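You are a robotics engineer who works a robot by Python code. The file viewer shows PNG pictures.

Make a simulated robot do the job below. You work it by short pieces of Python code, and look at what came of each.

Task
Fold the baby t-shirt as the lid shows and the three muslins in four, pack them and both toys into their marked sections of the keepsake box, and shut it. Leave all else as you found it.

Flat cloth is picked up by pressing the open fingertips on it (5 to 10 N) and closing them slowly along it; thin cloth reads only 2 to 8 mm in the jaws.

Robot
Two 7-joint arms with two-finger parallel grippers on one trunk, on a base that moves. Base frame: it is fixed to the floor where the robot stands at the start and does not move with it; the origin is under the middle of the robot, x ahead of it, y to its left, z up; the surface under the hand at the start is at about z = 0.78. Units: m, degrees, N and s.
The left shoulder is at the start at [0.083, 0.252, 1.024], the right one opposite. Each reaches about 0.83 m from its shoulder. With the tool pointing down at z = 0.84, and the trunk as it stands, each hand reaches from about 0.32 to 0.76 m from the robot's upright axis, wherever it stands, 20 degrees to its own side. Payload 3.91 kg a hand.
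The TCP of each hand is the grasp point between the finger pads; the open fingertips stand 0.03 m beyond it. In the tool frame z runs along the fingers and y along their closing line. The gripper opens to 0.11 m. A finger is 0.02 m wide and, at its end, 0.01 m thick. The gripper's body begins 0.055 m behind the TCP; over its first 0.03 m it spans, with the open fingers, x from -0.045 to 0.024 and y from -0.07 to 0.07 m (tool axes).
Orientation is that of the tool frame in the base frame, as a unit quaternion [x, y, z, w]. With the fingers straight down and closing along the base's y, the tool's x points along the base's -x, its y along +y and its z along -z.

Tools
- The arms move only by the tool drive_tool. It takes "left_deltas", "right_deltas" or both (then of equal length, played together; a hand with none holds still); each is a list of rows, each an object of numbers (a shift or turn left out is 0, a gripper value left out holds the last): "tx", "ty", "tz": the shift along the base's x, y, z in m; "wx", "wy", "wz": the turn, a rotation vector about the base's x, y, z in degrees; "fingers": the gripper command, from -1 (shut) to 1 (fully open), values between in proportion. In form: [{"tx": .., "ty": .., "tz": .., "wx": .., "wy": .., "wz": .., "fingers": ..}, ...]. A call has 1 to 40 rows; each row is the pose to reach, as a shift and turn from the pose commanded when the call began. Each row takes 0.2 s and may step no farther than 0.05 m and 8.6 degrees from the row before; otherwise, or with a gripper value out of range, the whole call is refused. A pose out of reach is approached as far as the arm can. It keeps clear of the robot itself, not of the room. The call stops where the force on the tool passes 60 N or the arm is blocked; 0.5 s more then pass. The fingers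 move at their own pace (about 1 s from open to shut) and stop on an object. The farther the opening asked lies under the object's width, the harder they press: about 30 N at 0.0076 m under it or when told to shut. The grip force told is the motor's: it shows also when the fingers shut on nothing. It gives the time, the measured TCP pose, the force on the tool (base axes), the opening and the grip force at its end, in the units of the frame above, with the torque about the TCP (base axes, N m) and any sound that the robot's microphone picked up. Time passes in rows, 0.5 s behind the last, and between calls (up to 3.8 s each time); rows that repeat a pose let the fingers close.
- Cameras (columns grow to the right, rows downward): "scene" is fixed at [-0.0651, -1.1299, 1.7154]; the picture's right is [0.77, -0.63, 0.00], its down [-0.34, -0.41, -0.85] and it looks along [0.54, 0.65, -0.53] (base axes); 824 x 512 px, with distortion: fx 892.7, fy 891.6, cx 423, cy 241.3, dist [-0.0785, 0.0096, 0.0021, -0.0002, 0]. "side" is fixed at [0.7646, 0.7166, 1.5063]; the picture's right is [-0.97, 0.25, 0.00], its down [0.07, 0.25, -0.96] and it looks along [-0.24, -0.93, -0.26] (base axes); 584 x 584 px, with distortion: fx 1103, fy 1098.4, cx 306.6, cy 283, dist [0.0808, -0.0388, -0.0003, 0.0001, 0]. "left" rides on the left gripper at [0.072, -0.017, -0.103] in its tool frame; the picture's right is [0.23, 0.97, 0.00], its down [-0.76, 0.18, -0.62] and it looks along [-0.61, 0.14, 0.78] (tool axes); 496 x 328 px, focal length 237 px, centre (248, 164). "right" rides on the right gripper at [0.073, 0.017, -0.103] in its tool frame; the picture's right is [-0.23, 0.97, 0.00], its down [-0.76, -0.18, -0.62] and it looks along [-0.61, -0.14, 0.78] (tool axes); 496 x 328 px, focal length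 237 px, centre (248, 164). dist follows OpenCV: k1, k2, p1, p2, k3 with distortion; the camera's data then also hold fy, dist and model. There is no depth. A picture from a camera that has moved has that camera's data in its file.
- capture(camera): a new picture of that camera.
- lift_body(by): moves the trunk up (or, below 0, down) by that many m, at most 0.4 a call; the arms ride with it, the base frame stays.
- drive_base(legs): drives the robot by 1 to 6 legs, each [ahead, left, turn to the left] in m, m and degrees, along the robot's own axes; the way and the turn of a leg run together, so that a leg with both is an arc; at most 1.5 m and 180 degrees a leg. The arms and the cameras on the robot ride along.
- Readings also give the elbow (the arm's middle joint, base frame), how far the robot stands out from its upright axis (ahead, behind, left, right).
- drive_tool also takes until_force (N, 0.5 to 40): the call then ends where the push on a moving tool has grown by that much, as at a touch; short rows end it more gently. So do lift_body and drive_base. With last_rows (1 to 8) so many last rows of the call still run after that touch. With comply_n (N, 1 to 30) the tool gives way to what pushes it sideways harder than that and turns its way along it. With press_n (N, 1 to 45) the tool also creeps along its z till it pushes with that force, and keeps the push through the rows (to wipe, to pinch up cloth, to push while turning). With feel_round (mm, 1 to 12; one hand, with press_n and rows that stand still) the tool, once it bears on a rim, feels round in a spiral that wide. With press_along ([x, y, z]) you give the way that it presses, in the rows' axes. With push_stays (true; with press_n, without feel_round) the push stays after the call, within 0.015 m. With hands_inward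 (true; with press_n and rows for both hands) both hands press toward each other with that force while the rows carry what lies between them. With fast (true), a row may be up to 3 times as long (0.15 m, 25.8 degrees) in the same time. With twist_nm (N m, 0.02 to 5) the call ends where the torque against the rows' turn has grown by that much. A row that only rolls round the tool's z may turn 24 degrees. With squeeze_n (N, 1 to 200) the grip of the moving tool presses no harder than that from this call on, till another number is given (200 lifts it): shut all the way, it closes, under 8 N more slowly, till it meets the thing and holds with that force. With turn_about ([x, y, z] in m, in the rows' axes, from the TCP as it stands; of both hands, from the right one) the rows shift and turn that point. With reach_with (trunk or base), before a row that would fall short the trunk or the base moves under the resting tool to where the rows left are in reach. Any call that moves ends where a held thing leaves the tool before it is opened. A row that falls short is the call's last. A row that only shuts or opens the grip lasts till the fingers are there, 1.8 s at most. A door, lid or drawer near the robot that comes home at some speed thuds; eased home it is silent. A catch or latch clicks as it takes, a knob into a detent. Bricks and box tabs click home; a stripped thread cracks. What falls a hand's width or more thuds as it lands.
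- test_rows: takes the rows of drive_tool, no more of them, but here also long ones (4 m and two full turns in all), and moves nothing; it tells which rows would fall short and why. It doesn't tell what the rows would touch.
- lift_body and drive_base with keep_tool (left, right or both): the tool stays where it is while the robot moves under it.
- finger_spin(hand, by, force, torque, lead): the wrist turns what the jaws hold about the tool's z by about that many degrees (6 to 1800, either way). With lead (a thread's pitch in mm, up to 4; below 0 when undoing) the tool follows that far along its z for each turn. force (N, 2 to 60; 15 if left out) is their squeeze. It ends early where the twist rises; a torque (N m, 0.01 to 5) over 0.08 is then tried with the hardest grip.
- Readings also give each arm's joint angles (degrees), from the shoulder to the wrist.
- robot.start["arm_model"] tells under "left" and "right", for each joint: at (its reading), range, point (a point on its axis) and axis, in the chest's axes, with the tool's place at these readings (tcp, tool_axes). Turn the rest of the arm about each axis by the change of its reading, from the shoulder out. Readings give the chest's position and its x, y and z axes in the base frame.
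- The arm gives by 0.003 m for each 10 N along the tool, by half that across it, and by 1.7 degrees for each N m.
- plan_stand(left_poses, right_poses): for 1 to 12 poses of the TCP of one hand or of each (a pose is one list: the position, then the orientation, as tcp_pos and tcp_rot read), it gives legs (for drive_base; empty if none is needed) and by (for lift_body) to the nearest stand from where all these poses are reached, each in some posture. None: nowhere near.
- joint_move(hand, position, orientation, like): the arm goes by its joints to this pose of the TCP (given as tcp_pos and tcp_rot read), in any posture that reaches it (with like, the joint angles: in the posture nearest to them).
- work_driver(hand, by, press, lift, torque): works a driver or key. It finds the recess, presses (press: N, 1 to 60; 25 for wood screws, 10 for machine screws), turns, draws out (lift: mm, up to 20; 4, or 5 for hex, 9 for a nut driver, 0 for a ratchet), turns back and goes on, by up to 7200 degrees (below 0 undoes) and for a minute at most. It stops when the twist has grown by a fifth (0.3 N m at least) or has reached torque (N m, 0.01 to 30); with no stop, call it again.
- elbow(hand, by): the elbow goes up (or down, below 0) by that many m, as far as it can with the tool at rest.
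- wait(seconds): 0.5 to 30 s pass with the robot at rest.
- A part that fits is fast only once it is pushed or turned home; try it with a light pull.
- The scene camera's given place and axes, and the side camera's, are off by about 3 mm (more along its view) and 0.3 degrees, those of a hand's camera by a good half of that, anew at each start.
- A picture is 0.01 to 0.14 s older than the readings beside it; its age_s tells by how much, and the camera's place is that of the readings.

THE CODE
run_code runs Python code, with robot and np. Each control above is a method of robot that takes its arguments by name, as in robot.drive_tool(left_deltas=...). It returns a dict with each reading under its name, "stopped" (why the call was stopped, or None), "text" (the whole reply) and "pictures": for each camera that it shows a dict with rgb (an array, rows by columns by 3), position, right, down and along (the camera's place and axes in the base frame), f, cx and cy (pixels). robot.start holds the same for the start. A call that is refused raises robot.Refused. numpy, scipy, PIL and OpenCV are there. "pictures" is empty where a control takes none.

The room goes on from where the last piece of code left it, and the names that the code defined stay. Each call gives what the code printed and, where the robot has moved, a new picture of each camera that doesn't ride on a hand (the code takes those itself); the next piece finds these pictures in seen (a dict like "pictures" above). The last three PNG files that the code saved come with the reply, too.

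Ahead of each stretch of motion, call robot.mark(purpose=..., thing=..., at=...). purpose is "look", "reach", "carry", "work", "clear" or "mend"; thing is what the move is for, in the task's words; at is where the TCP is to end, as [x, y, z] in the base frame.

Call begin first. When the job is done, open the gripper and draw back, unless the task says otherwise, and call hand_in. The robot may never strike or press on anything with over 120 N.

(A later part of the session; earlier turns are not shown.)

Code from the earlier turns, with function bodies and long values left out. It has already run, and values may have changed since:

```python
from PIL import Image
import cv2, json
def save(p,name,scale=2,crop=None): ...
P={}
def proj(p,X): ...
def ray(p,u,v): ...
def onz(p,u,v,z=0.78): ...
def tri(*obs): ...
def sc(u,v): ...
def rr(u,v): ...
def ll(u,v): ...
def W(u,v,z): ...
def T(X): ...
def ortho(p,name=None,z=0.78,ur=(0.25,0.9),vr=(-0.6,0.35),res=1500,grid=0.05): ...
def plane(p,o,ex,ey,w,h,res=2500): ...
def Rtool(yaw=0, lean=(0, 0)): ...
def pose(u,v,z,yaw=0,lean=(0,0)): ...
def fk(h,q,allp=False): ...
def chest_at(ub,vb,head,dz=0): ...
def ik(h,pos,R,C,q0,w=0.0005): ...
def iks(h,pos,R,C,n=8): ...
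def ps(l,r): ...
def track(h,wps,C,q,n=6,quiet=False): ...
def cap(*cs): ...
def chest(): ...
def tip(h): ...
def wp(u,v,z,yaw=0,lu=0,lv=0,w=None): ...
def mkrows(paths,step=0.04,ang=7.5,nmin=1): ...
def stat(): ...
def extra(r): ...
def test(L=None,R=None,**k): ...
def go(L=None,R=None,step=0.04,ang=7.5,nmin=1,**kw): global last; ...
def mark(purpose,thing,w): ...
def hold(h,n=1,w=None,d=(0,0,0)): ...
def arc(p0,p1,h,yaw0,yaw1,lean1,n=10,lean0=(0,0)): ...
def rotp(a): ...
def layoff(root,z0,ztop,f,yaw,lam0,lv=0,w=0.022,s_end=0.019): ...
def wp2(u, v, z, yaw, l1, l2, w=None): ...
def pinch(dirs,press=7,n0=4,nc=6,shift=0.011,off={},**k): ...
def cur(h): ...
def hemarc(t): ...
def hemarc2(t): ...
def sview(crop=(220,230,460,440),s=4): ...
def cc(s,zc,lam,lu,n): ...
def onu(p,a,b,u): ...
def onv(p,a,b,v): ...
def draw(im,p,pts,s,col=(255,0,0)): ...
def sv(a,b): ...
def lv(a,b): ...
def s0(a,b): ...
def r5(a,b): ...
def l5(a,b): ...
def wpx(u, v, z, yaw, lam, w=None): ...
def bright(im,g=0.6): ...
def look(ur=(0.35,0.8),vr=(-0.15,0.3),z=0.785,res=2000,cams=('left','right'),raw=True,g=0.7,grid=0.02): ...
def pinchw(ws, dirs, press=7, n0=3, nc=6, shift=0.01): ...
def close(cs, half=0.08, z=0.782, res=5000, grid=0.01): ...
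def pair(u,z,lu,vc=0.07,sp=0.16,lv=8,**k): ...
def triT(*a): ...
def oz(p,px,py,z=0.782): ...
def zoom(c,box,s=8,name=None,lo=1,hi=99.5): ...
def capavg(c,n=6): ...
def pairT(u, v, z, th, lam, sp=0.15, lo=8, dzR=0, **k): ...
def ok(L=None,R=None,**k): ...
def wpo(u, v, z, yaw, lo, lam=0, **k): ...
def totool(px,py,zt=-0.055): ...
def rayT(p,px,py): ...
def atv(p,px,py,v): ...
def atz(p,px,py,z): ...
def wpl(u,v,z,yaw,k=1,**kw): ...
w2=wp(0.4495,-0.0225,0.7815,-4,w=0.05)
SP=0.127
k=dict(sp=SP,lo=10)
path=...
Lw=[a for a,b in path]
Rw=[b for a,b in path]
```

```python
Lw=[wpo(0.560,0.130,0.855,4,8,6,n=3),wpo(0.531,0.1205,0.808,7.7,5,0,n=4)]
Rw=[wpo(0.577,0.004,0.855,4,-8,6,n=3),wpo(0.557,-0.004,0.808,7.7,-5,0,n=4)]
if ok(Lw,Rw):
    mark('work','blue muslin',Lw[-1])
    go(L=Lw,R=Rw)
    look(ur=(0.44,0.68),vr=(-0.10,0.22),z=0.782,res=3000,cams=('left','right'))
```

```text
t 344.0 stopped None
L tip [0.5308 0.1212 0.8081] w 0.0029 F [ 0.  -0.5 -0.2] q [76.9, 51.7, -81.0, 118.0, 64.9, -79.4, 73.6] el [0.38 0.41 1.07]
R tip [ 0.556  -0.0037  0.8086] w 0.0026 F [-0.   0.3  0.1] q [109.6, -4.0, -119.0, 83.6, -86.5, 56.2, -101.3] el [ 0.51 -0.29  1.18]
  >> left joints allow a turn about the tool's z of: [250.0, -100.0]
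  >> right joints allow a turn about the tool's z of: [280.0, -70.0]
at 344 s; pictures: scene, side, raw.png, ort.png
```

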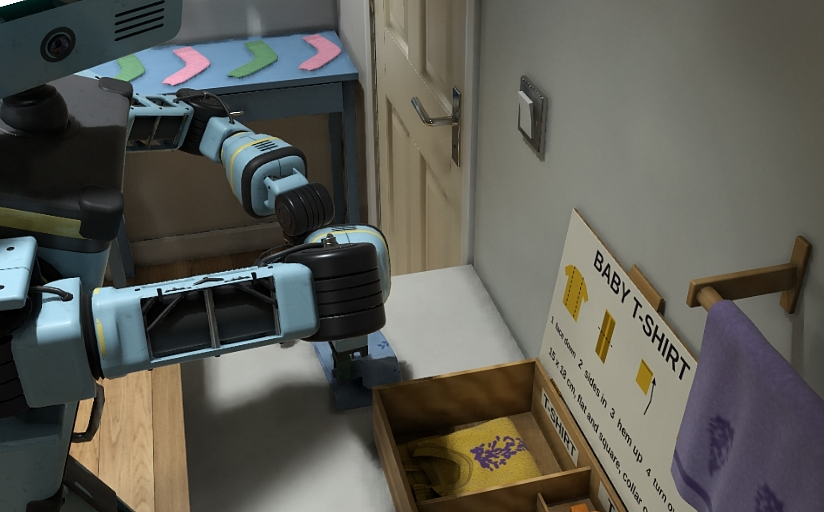

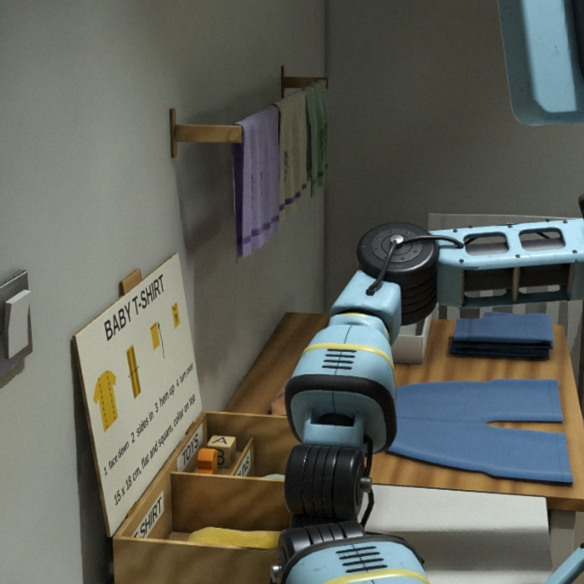

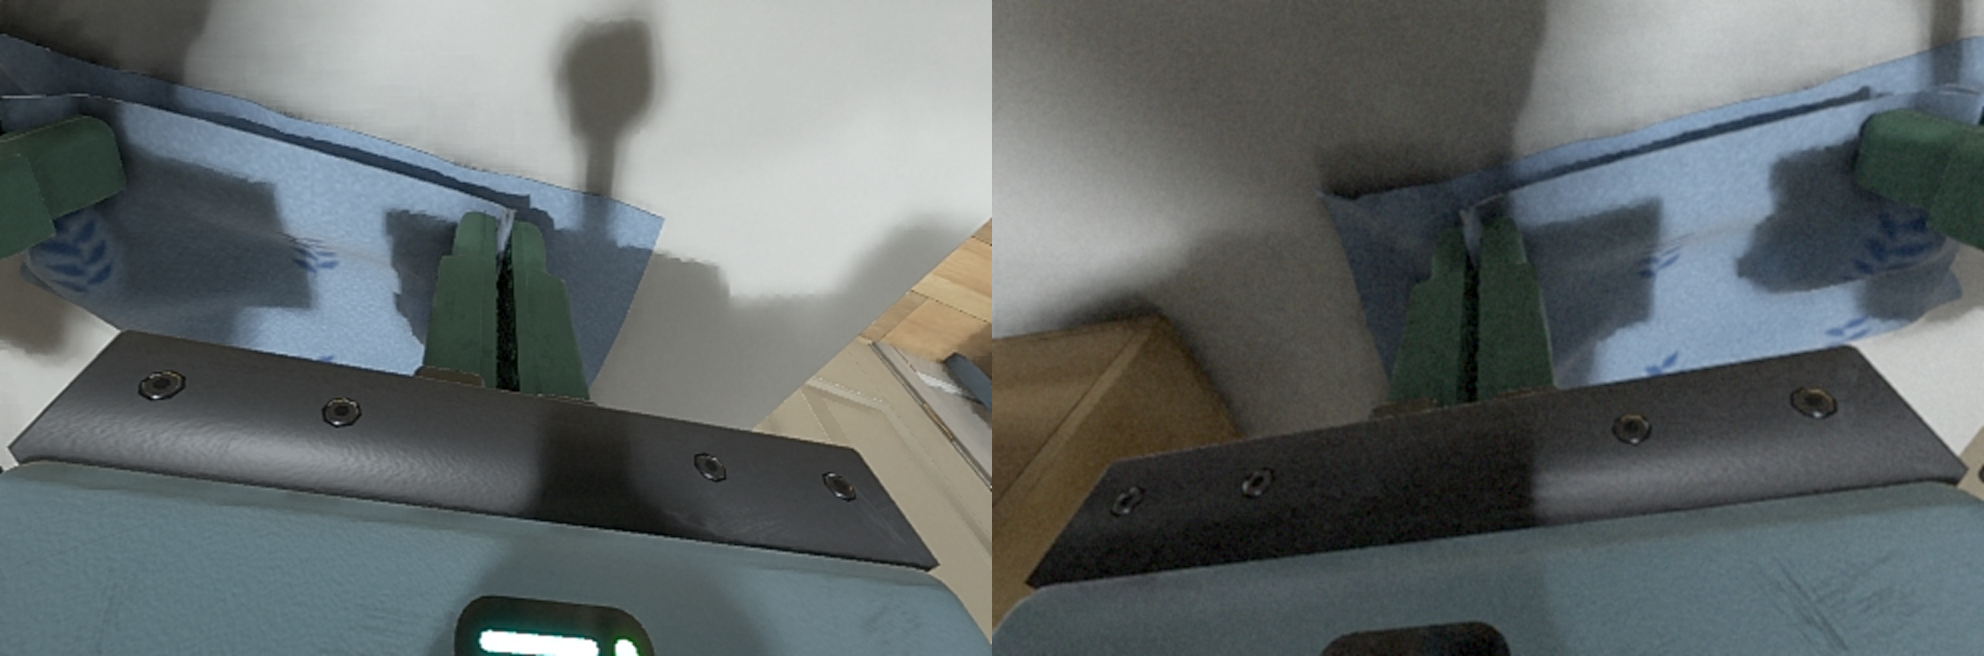

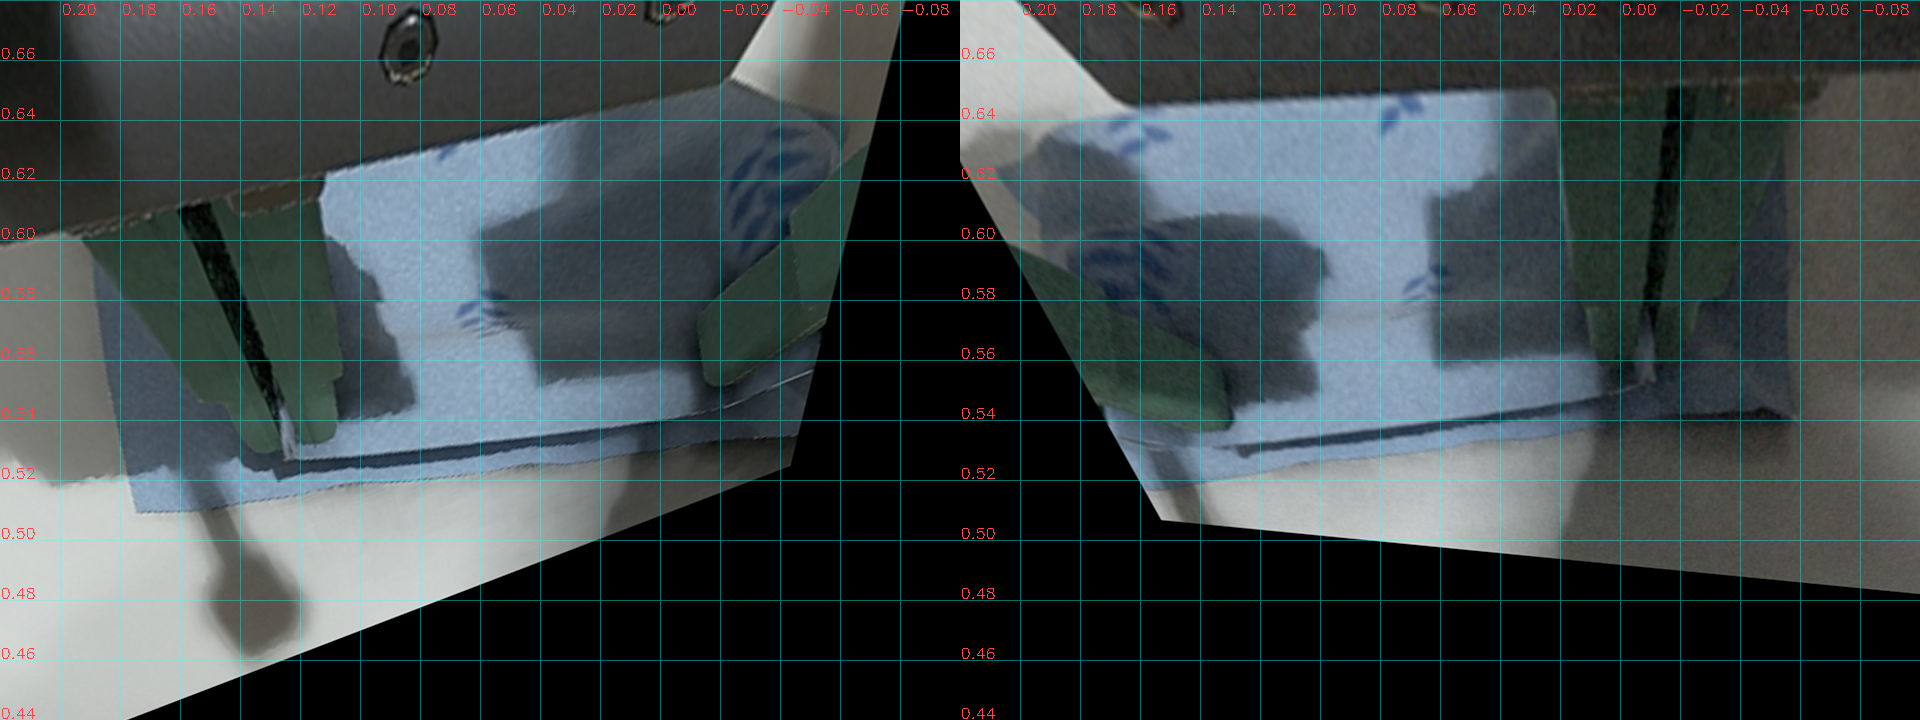

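```python
e=np.array([-0.134,0.991]);pl=np.array([0.5308,0.1205]);pr=np.array([0.5562,-0.0042])
Ld=[wpo(*pl,0.7845,7.7,2,n=3)];Rd=[wpo(*pr,0.785,7.7,-2,n=3)]
ws=(0.014,0.023,0.032,0.041,0.05,0.05);los=(1,0,0,0,0,0)
Lw=[wpo(*pl,0.7845,7.7,2,n=1)]+[wpo(*(pl+e*(w/2-0.002)),0.7845,7.7,lo,w=w,n=1) for w,lo in zip(ws,los)]
Rw=[wpo(*pr,0.785,7.7,-2,n=1)]+[wpo(*(pr-e*(w/2-0.002)),0.785,7.7,-lo,w=w,n=1) for w,lo in zip(ws,los)]
if ok(Ld+Lw,Rd+Rw):
    go(L=Ld,R=Rd)
    go(L=Lw,R=Rw,press_n=2.5,press_along=[0,0,-1])
    capavg('left',2);capavg('right',3)
    Image.fromarray(np.hstack([zoom('left',(150,70,330,210),5),zoom('right',(160,70,340,210),5)])).save('raw.png')
    Image.fromarray(bright(np.hstack([ortho(P['left'],z=0.784,ur=(0.48,0.62),vr=(0.07,0.21),res=5000,grid=0.01)[:698,:698],ortho(P['right'],z=0.784,ur=(0.50,0.64),vr=(-0.10,0.04),res=5000,grid=0.01)[:698,:698]]))).save('ort.png')
```

```text
t 345.1 stopped None
L tip [0.5307 0.1208 0.7847] w 0.0029 F [ 0.3 -0.5  0. ] q [75.5, 49.0, -82.7, 115.2, 61.5, -80.3, 74.8] el [0.39 0.4  1.06]
R tip [ 0.5563 -0.0039  0.7843] w 0.0026 F [0.4 1.2 4.2] q [107.1, -6.8, -120.8, 79.3, -87.0, 57.4, -101.8] el [ 0.51 -0.27  1.16]
  >> left joints allow a turn about the tool's z of: [260.0, -130.0]
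  >> right joints allow a turn about the tool's z of: [270.0, -70.0]
t 347.0 stopped None
L tip [0.5277 0.1433 0.7835] w 0.0495 F [-0.3 -0.6  2.8] q [75.5, 51.4, -82.9, 115.6, 61.6, -81.1, 72.9] el [0.38 0.41 1.06]
R tip [ 0.5592 -0.027   0.7845] w 0.0506 F [0.  0.7 2.5] q [107.9, -4.9, -121.9, 81.4, -87.4, 58.4, -101.6] el [ 0.51 -0.29  1.16]
  >> left joints allow a turn about the tool's z of: [250.0, -130.0]
  >> right joints allow a turn about the tool's z of: [270.0, -70.0]
at 347 s; pictures: scene, side, raw.png, ort.png
```

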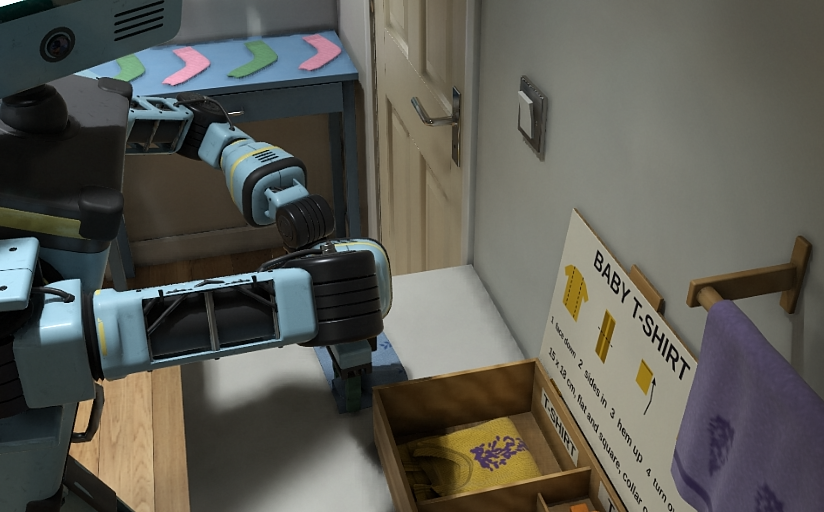

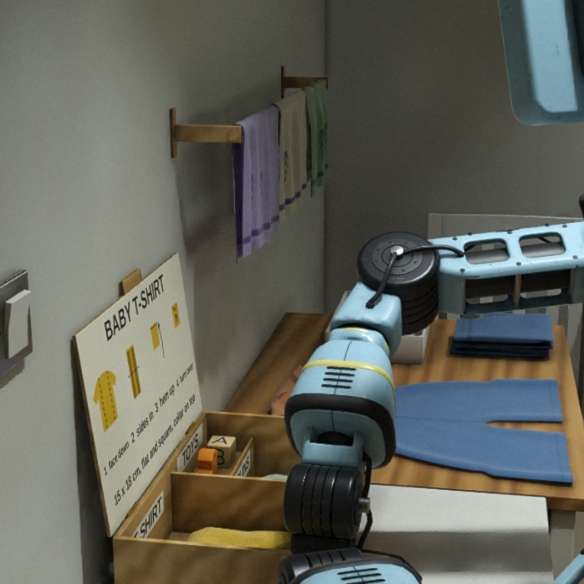

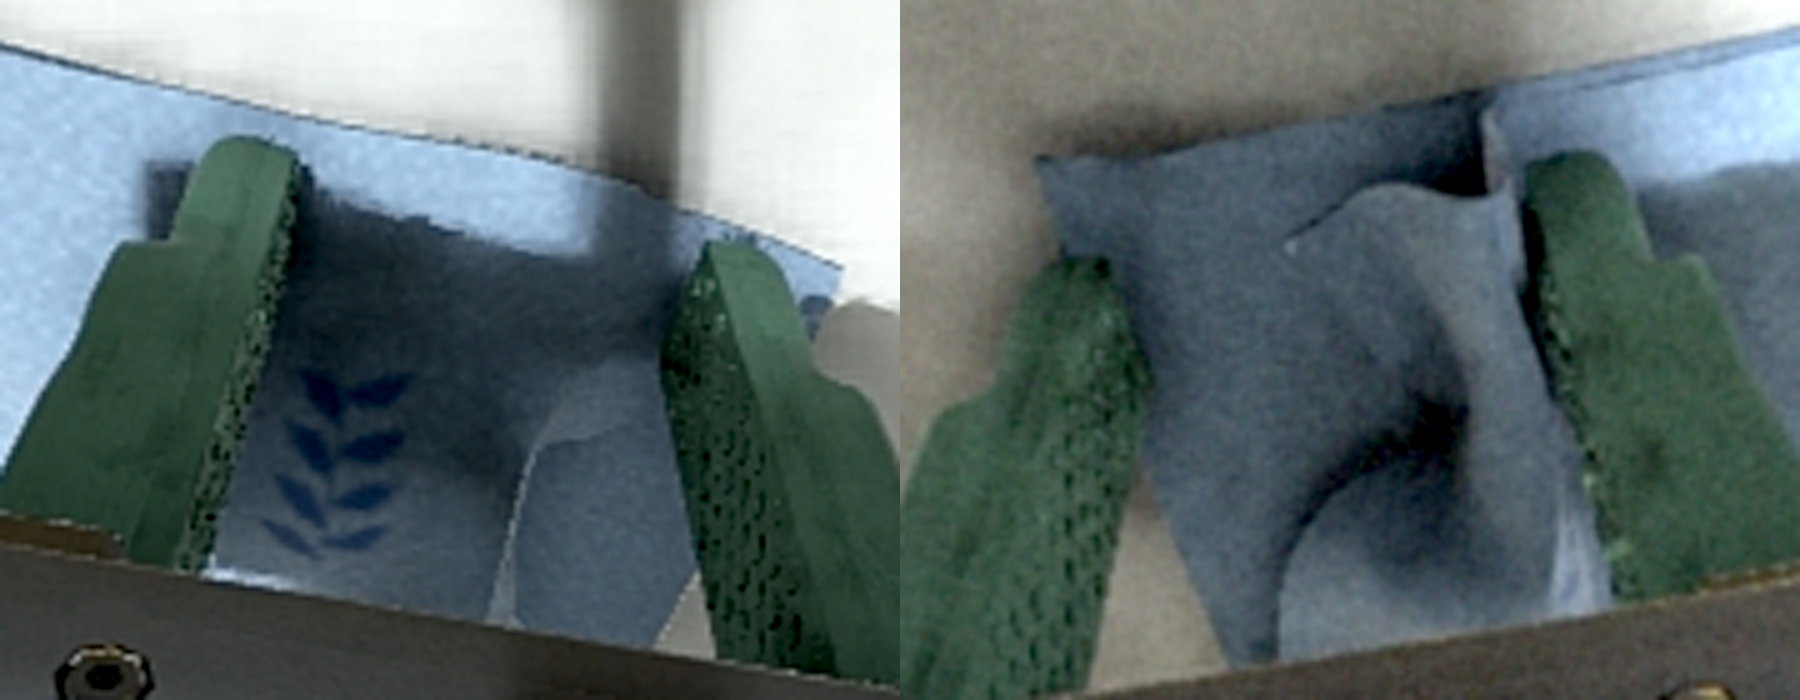

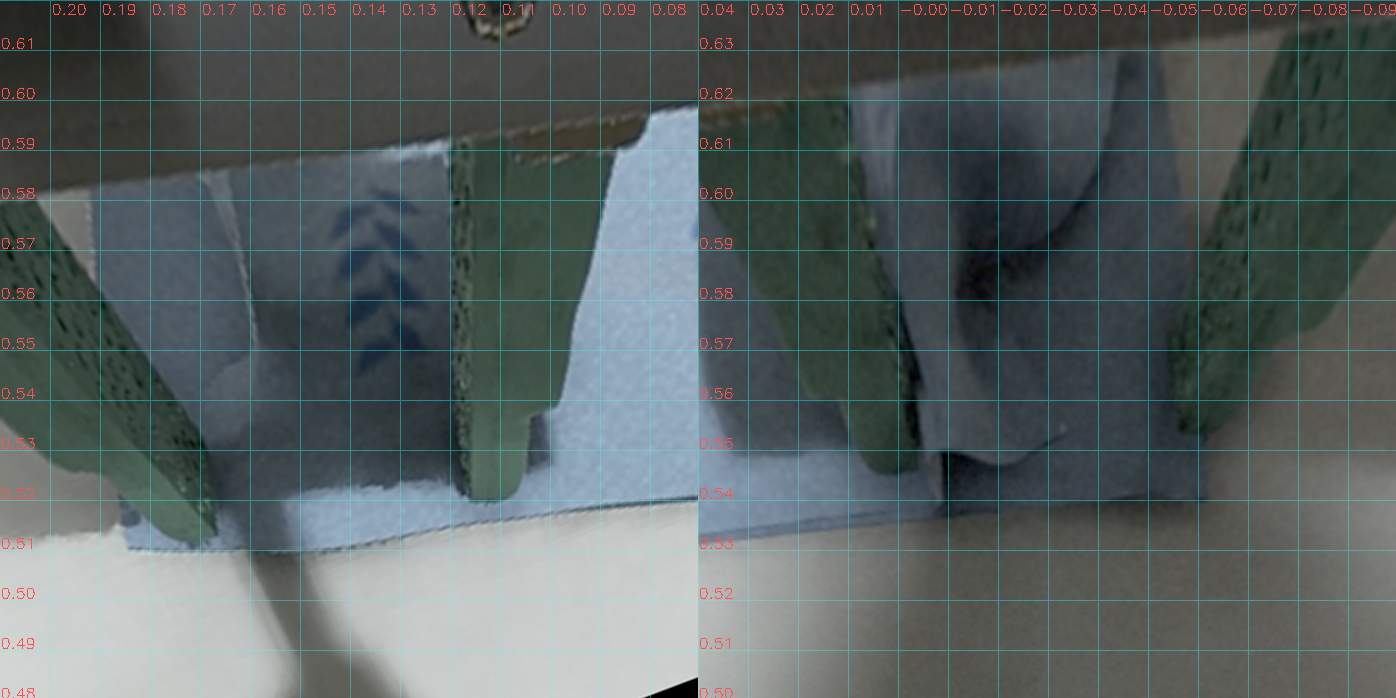

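```python
pi_=np.array([0.5565,-0.0015])   # inner face of the inner finger
def rp(w,z,n=1,du=0): return wpo(*(pi_+np.array([du,0])-e*w/2),z,7.7,0,w=w,n=n)
Ra=[rp(0.05,0.797,2),rp(0.018,0.797,3),rp(0.018,0.7848,3)]
Rb=[rp(0.018,0.7848,2)]+[rp(w,0.7848,1,du) for w,du in ((0.025,0),(0.032,-0.001),(0.039,-0.002),(0.046,-0.003),(0.052,-0.003),(0.052,-0.003))]
mark('mend','blue muslin',Rb[-1])
go(R=Ra)
cap('right');a=zoom('right',(160,70,340,210),5)
go(R=Rb,press_n=3.5,press_along=[0,0,-1])
capavg('right',3)
Image.fromarray(np.hstack([a,zoom('right',(160,70,340,210),5)])).save('raw.png')
capavg('scene',2);zoom('scene',(300,330,420,425),8,'s.png')
```

```text
t 348.9 stopped None
L tip [0.5277 0.1433 0.7836] w 0.0495 F [-0.5 -0.1  2.4] q [75.5, 51.3, -82.9, 115.6, 61.6, -81.2, 72.9] el [0.38 0.41 1.06]
R tip [ 0.5576 -0.0111  0.7846] w 0.0183 F [-0.1 -0.4  2.7] q [107.3, -7.3, -121.3, 79.0, -87.3, 59.3, -101.2] el [ 0.51 -0.27  1.16]
  >> right joints allow a turn about the tool's z of: [270.0, -70.0]
t 350.8 stopped None
L tip [0.5277 0.1432 0.7835] w 0.0495 F [-0.4 -0.4  2.9] q [75.5, 51.3, -82.9, 115.6, 61.6, -81.2, 72.9] el [0.38 0.41 1.06]
R tip [ 0.5565 -0.0262  0.7846] w 0.0519 F [0.2 1.2 3.1] q [107.8, -4.7, -121.6, 82.1, -88.1, 58.6, -101.5] el [ 0.51 -0.29  1.16]
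  >> right joints allow a turn about the tool's z of: [270.0, -70.0]
at 351 s; pictures: scene, side, raw.png, s.png
```

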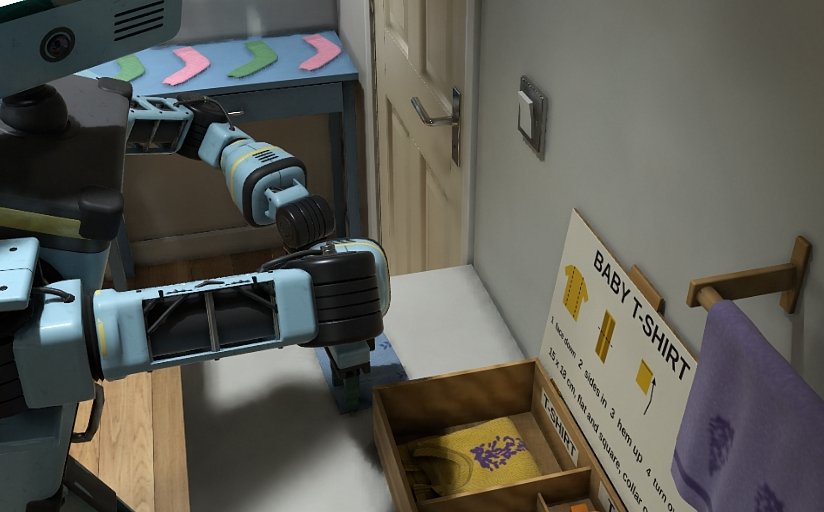

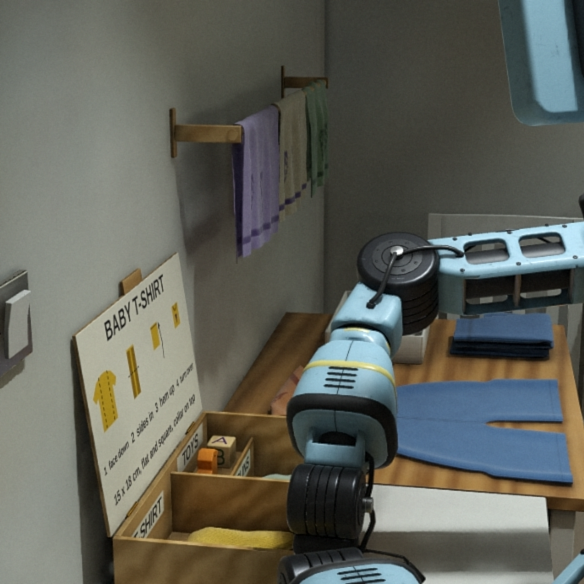

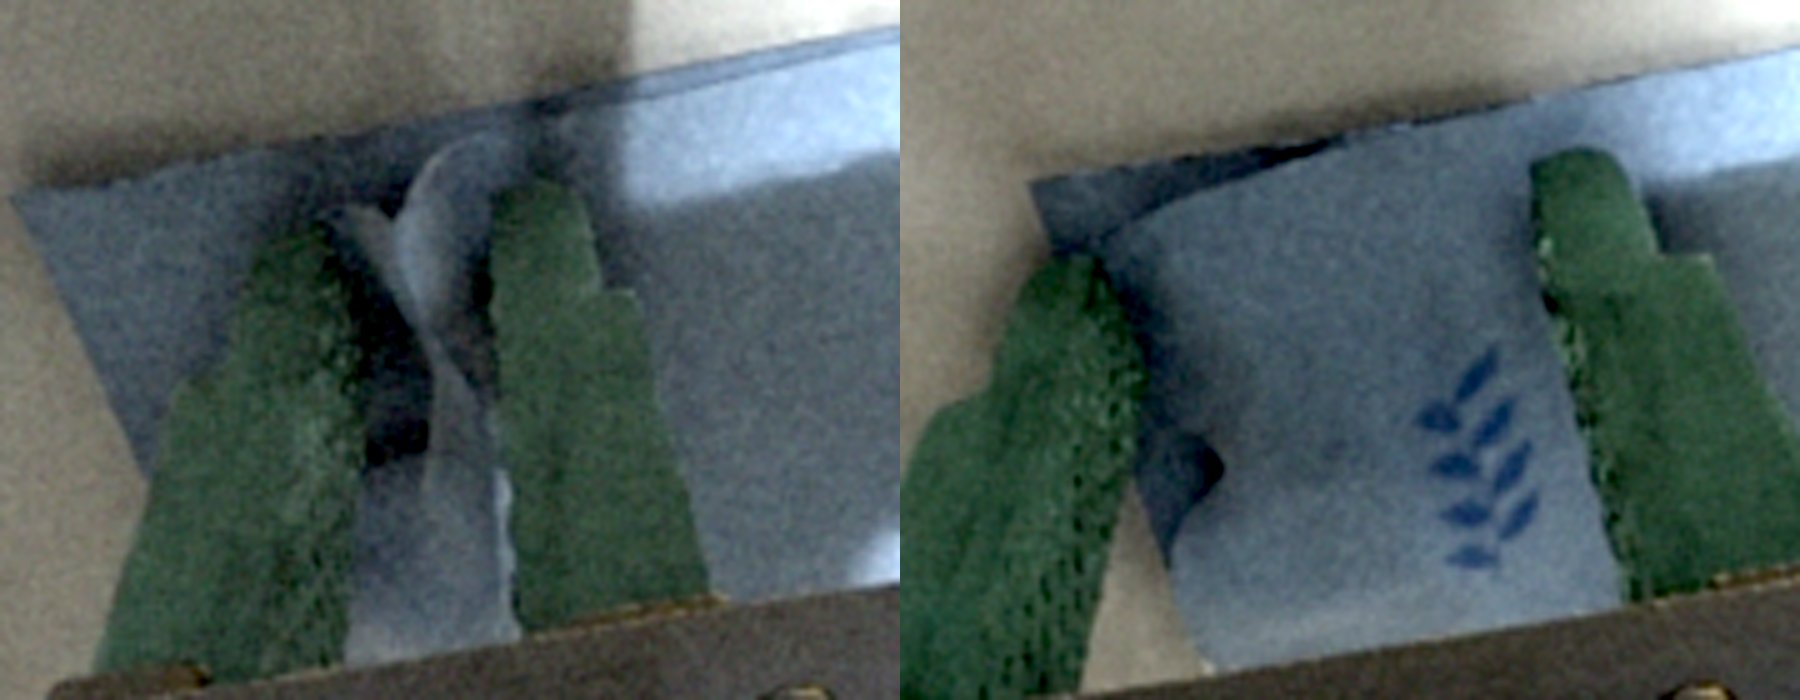

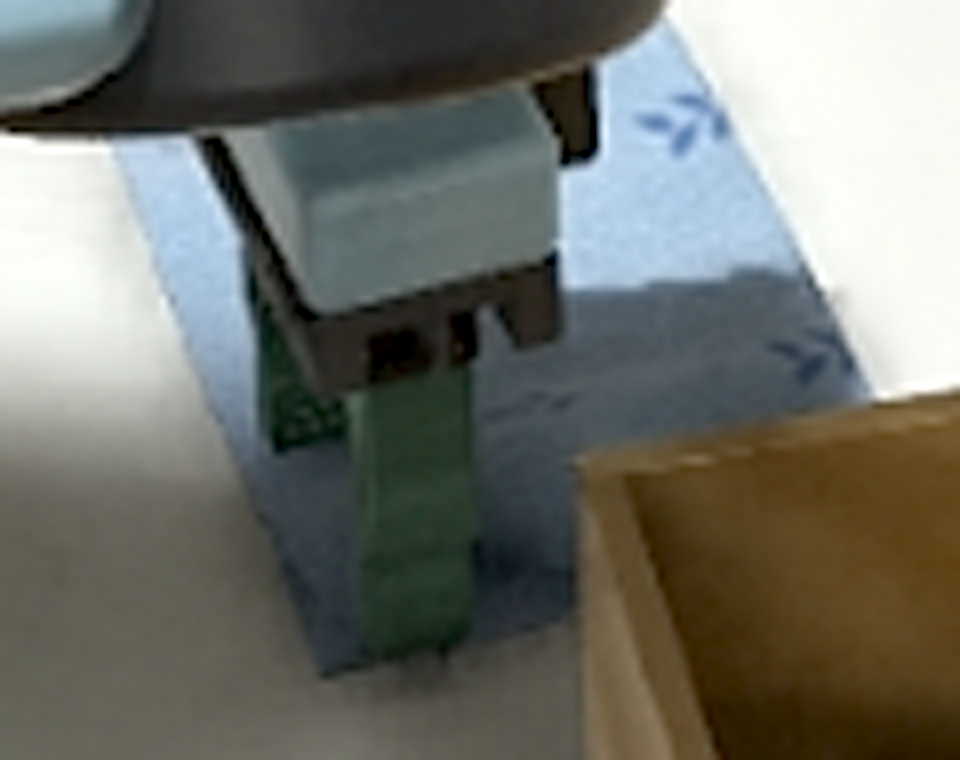

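```python
Lw=[wpo(0.5277,0.1435,0.812,7.7,0,n=2),wpo(0.53,0.225,0.86,0,0,n=4)]
Rw=[wpo(0.5565,-0.0265,0.812,7.7,0,n=2),wpo(0.580,0.058,0.845,7,0,w=0.056,n=4)]
if ok(Lw,Rw):
    mark('reach','blue muslin',wpo(0.586,0.066,0.784,7,0))
    go(L=Lw,R=Rw)
    look(ur=(0.48,0.70),vr=(-0.09,0.23),z=0.785,res=3000,cams=('left','right'))
    capavg('scene',1);zoom('scene',(300,310,430,425),7,'s.png')
```

```text
t 352.6 stopped None
L tip [0.5301 0.2243 0.8588] w 0.0495 F [ 0.1 -0.2 -0.1] q [80.6, 65.9, -76.7, 120.9, 72.6, -84.2, 55.0] el [0.33 0.46 1.12]
R tip [0.5807 0.0564 0.8447] w 0.055 F [ 0.5 -0.1  0. ] q [108.8, -16.5, -113.9, 63.7, -80.5, 68.4, -108.3] el [ 0.49 -0.22  1.17]
  >> left joints allow a turn about the tool's z of: [230.0, -120.0]
  >> right joints allow a turn about the tool's z of: [20.0, -60.0]
at 353 s; pictures: scene, side, raw.png, ort.png, s.png
```

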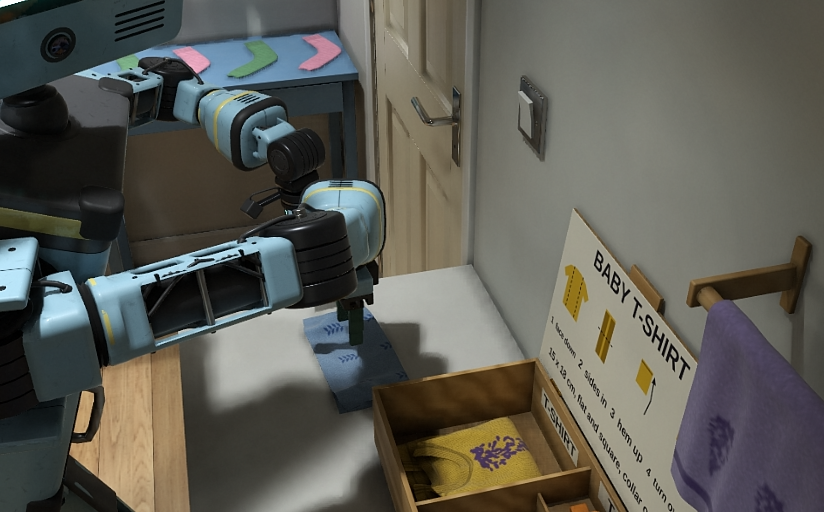

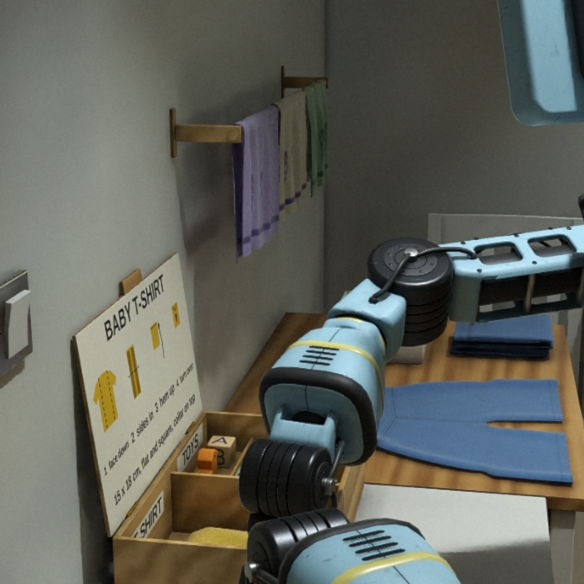

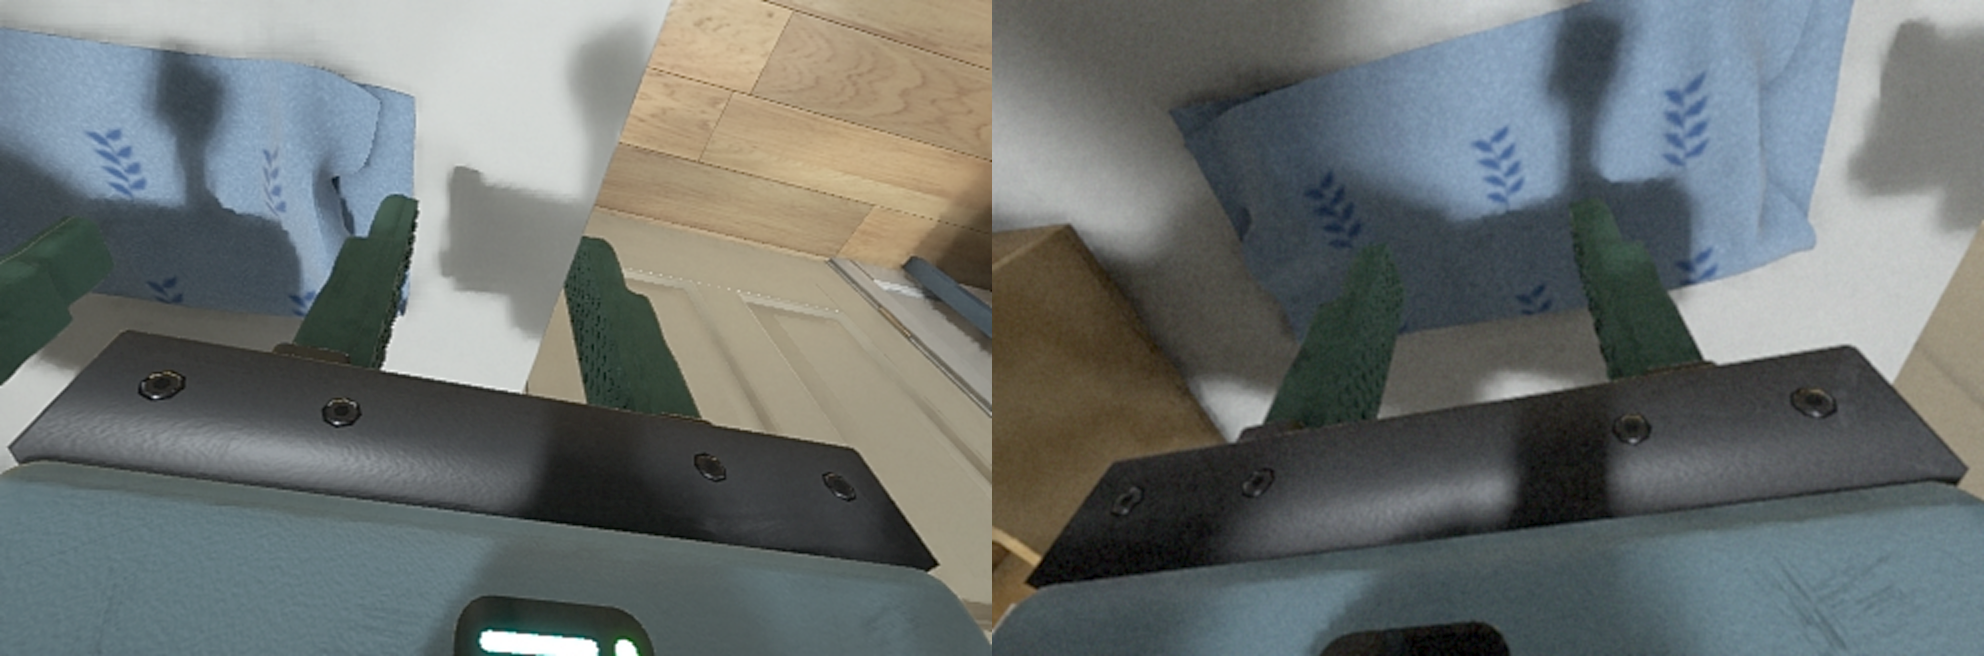

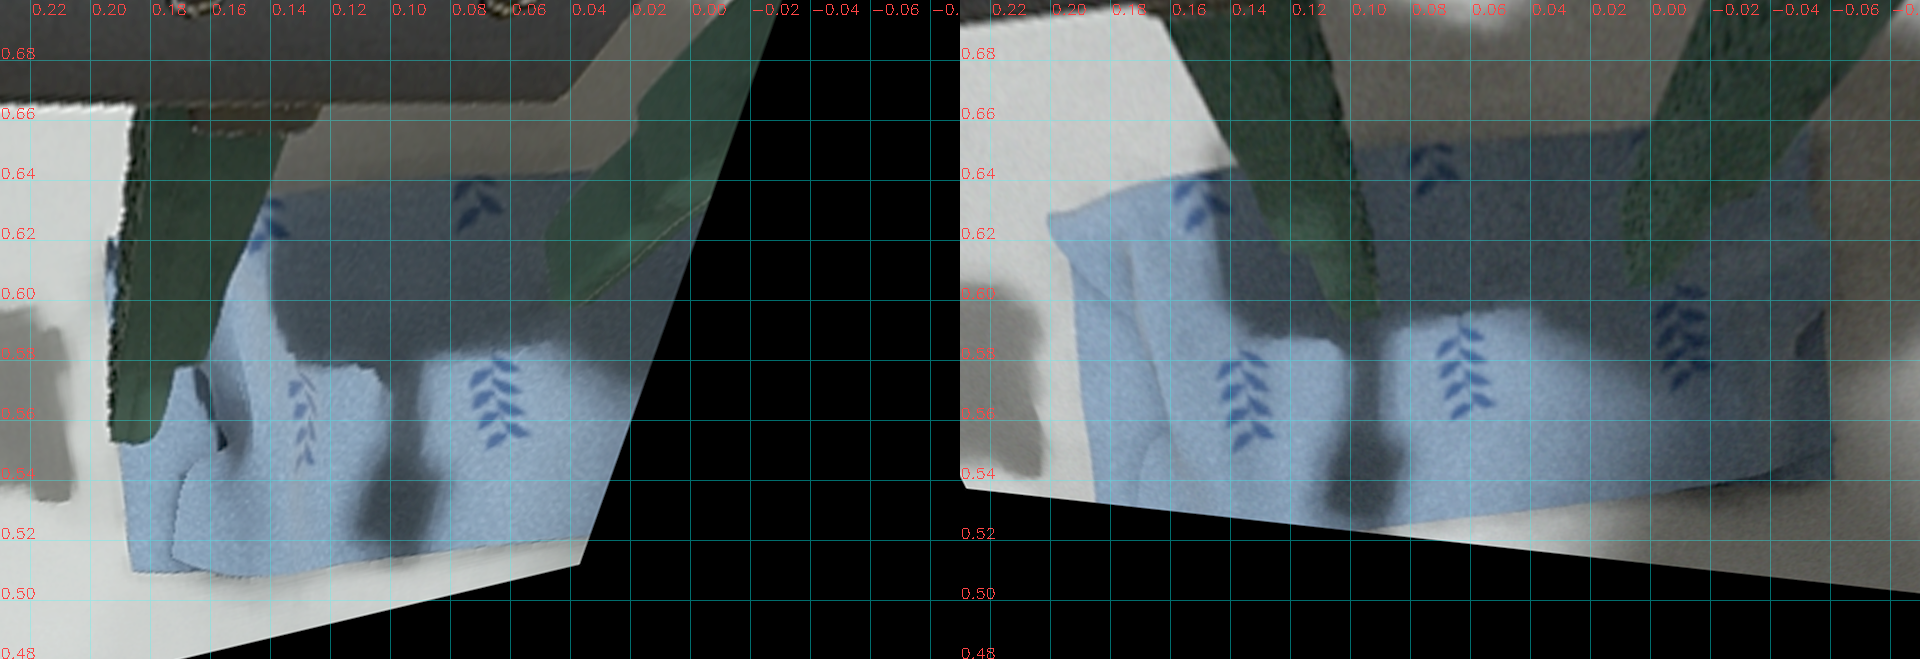

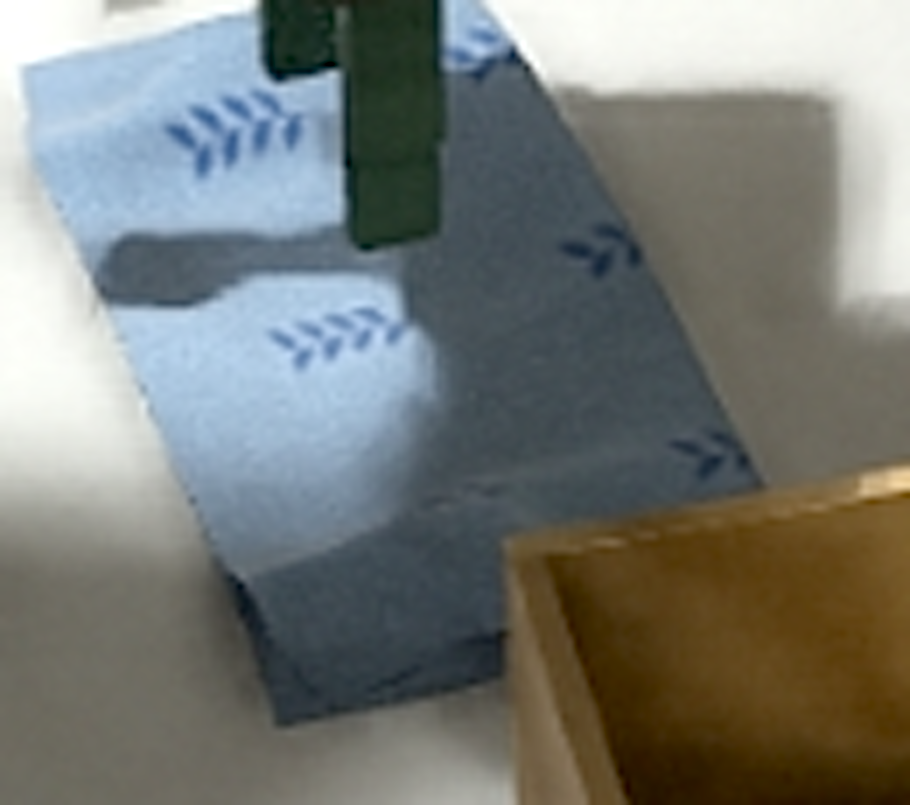

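```python
w2=wp(0.586,0.0655,0.7845,6,w=0.056)
Rw=[dict(wp(0.585,0.064,0.80,6,w=0.056),n=2),dict(w2,n=2)]
if ok(R=Rw+[wp(0.586,0.0655,0.779,6)]):
    go(R=Rw)
    pinchw({'R':w2},{'R':None},press=8,n0=3,nc=8)
    cap('right','left')
    Image.fromarray(bright(np.hstack([cv2.resize(P[c]['rgb'],(992,656),interpolation=cv2.INTER_CUBIC) for c in ('left','right')]))).save('raw.png')
```

```text
t 354.6 stopped None
L tip [0.53   0.2247 0.859 ] w 0.0495 F [ 0.1  0.  -0.2] q [80.6, 65.8, -76.7, 120.8, 72.5, -84.2, 55.0] el [0.33 0.46 1.12]
R tip [0.586  0.0659 0.7843] w 0.055 F [-0.2  0.5  0.5] q [88.1, -17.8, -95.6, 51.8, -108.0, 78.4, -113.7] el [ 0.47 -0.21  1.07]
  >> right joints allow a turn about the tool's z of: [160.0, -50.0]
t 357.9 stopped None
L tip [0.5299 0.2246 0.8591] w 0.0495 F [ 0.2 -0.  -0.4] q [80.6, 65.8, -76.7, 120.8, 72.5, -84.2, 55.0] el [0.33 0.46 1.12]
R tip [0.5868 0.0652 0.781 ] w 0.0031 F [ 0.9 -1.5  7.2] q [88.0, -17.7, -95.5, 51.7, -107.8, 78.2, -113.6] el [ 0.47 -0.21  1.07]
  >> left_mean force: [0.15, -0.05, -0.3]
  >> right_mean force: [-0.37, -1.21, 7.88]
  >> right joints allow a turn about the tool's z of: [160.0, -50.0]
at 358 s; pictures: scene, side, raw.png
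```

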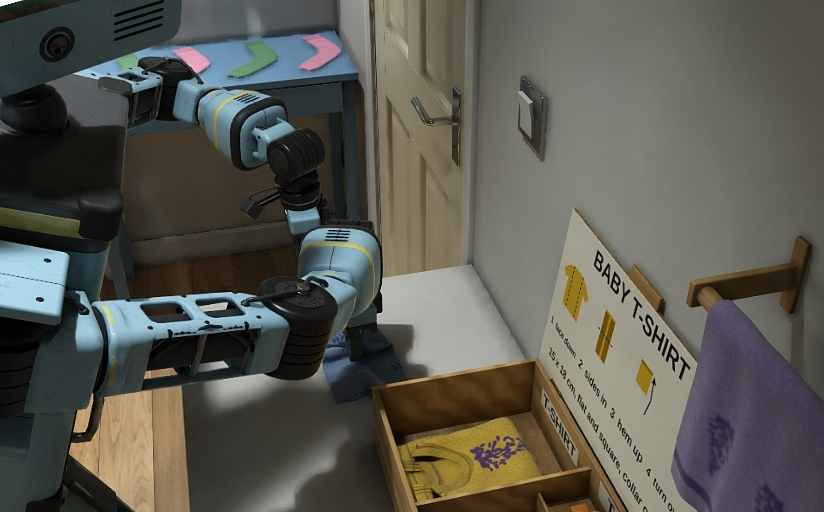

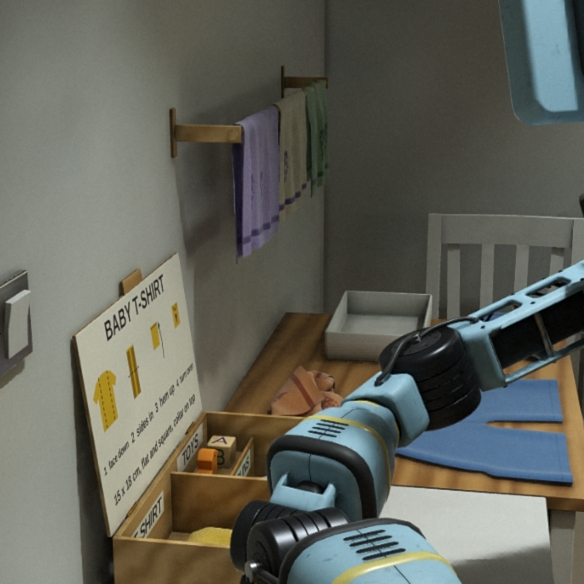

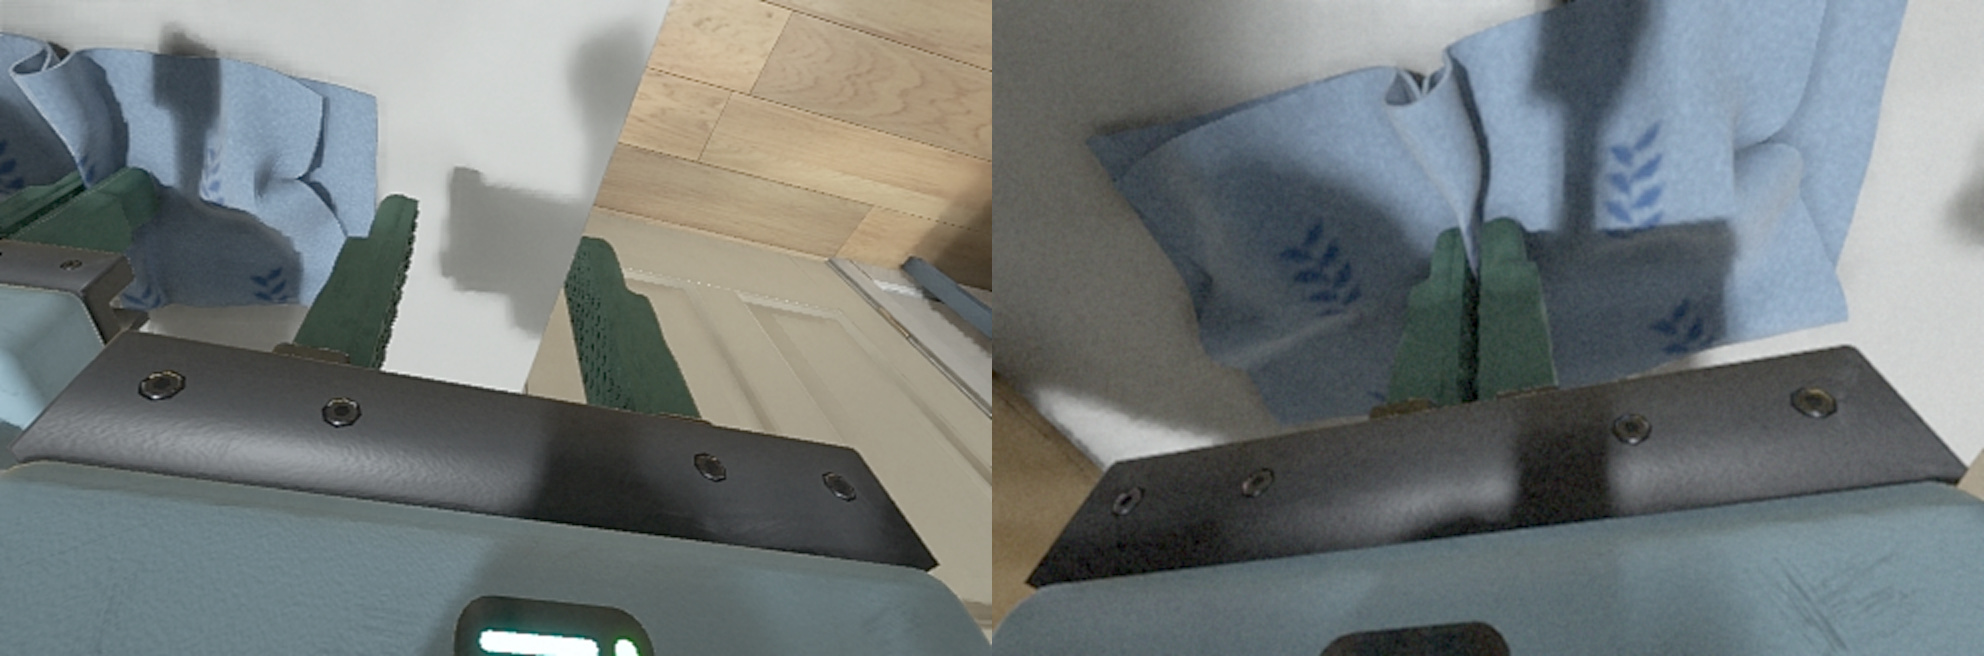

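```python
Rw=[dict(wp(0.586,0.064,0.84,6),n=3),dict(wp(0.586,0.052,0.92,5),n=3),wp(0.592,-0.03,1.0,3),wp(0.62,-0.18,1.035,0),wp(0.655,-0.36,1.035,0),wp(0.663,-0.45,1.02,0)]
if ok(R=Rw,step=0.035):
    mark('carry','blue muslin',wp(0.663,-0.403,0.84,0,0,28))
    go(R=Rw,step=0.035)
    cap('right','side');save(P['right'],'r.png',2);zoom('side',(170,300,370,500),4,'s.png')
```

```text
t 363.2 stopped None
L tip [0.5299 0.2249 0.8589] w 0.0495 F [ 0.  -0.1 -0.4] q [80.6, 65.8, -76.7, 120.9, 72.5, -84.2, 55.0] el [0.33 0.46 1.12]
R tip [ 0.6622 -0.4491  1.019 ] w 0.0029 F [ 0.3  0.  -0.2] q [108.0, 55.5, -79.1, 90.5, -91.2, 99.0, -145.5] el [ 0.4  -0.6   1.19]
  >> right joints allow a turn about the tool's z of: [310.0, -20.0]
at 363 s; pictures: scene, side, r.png, s.png
```

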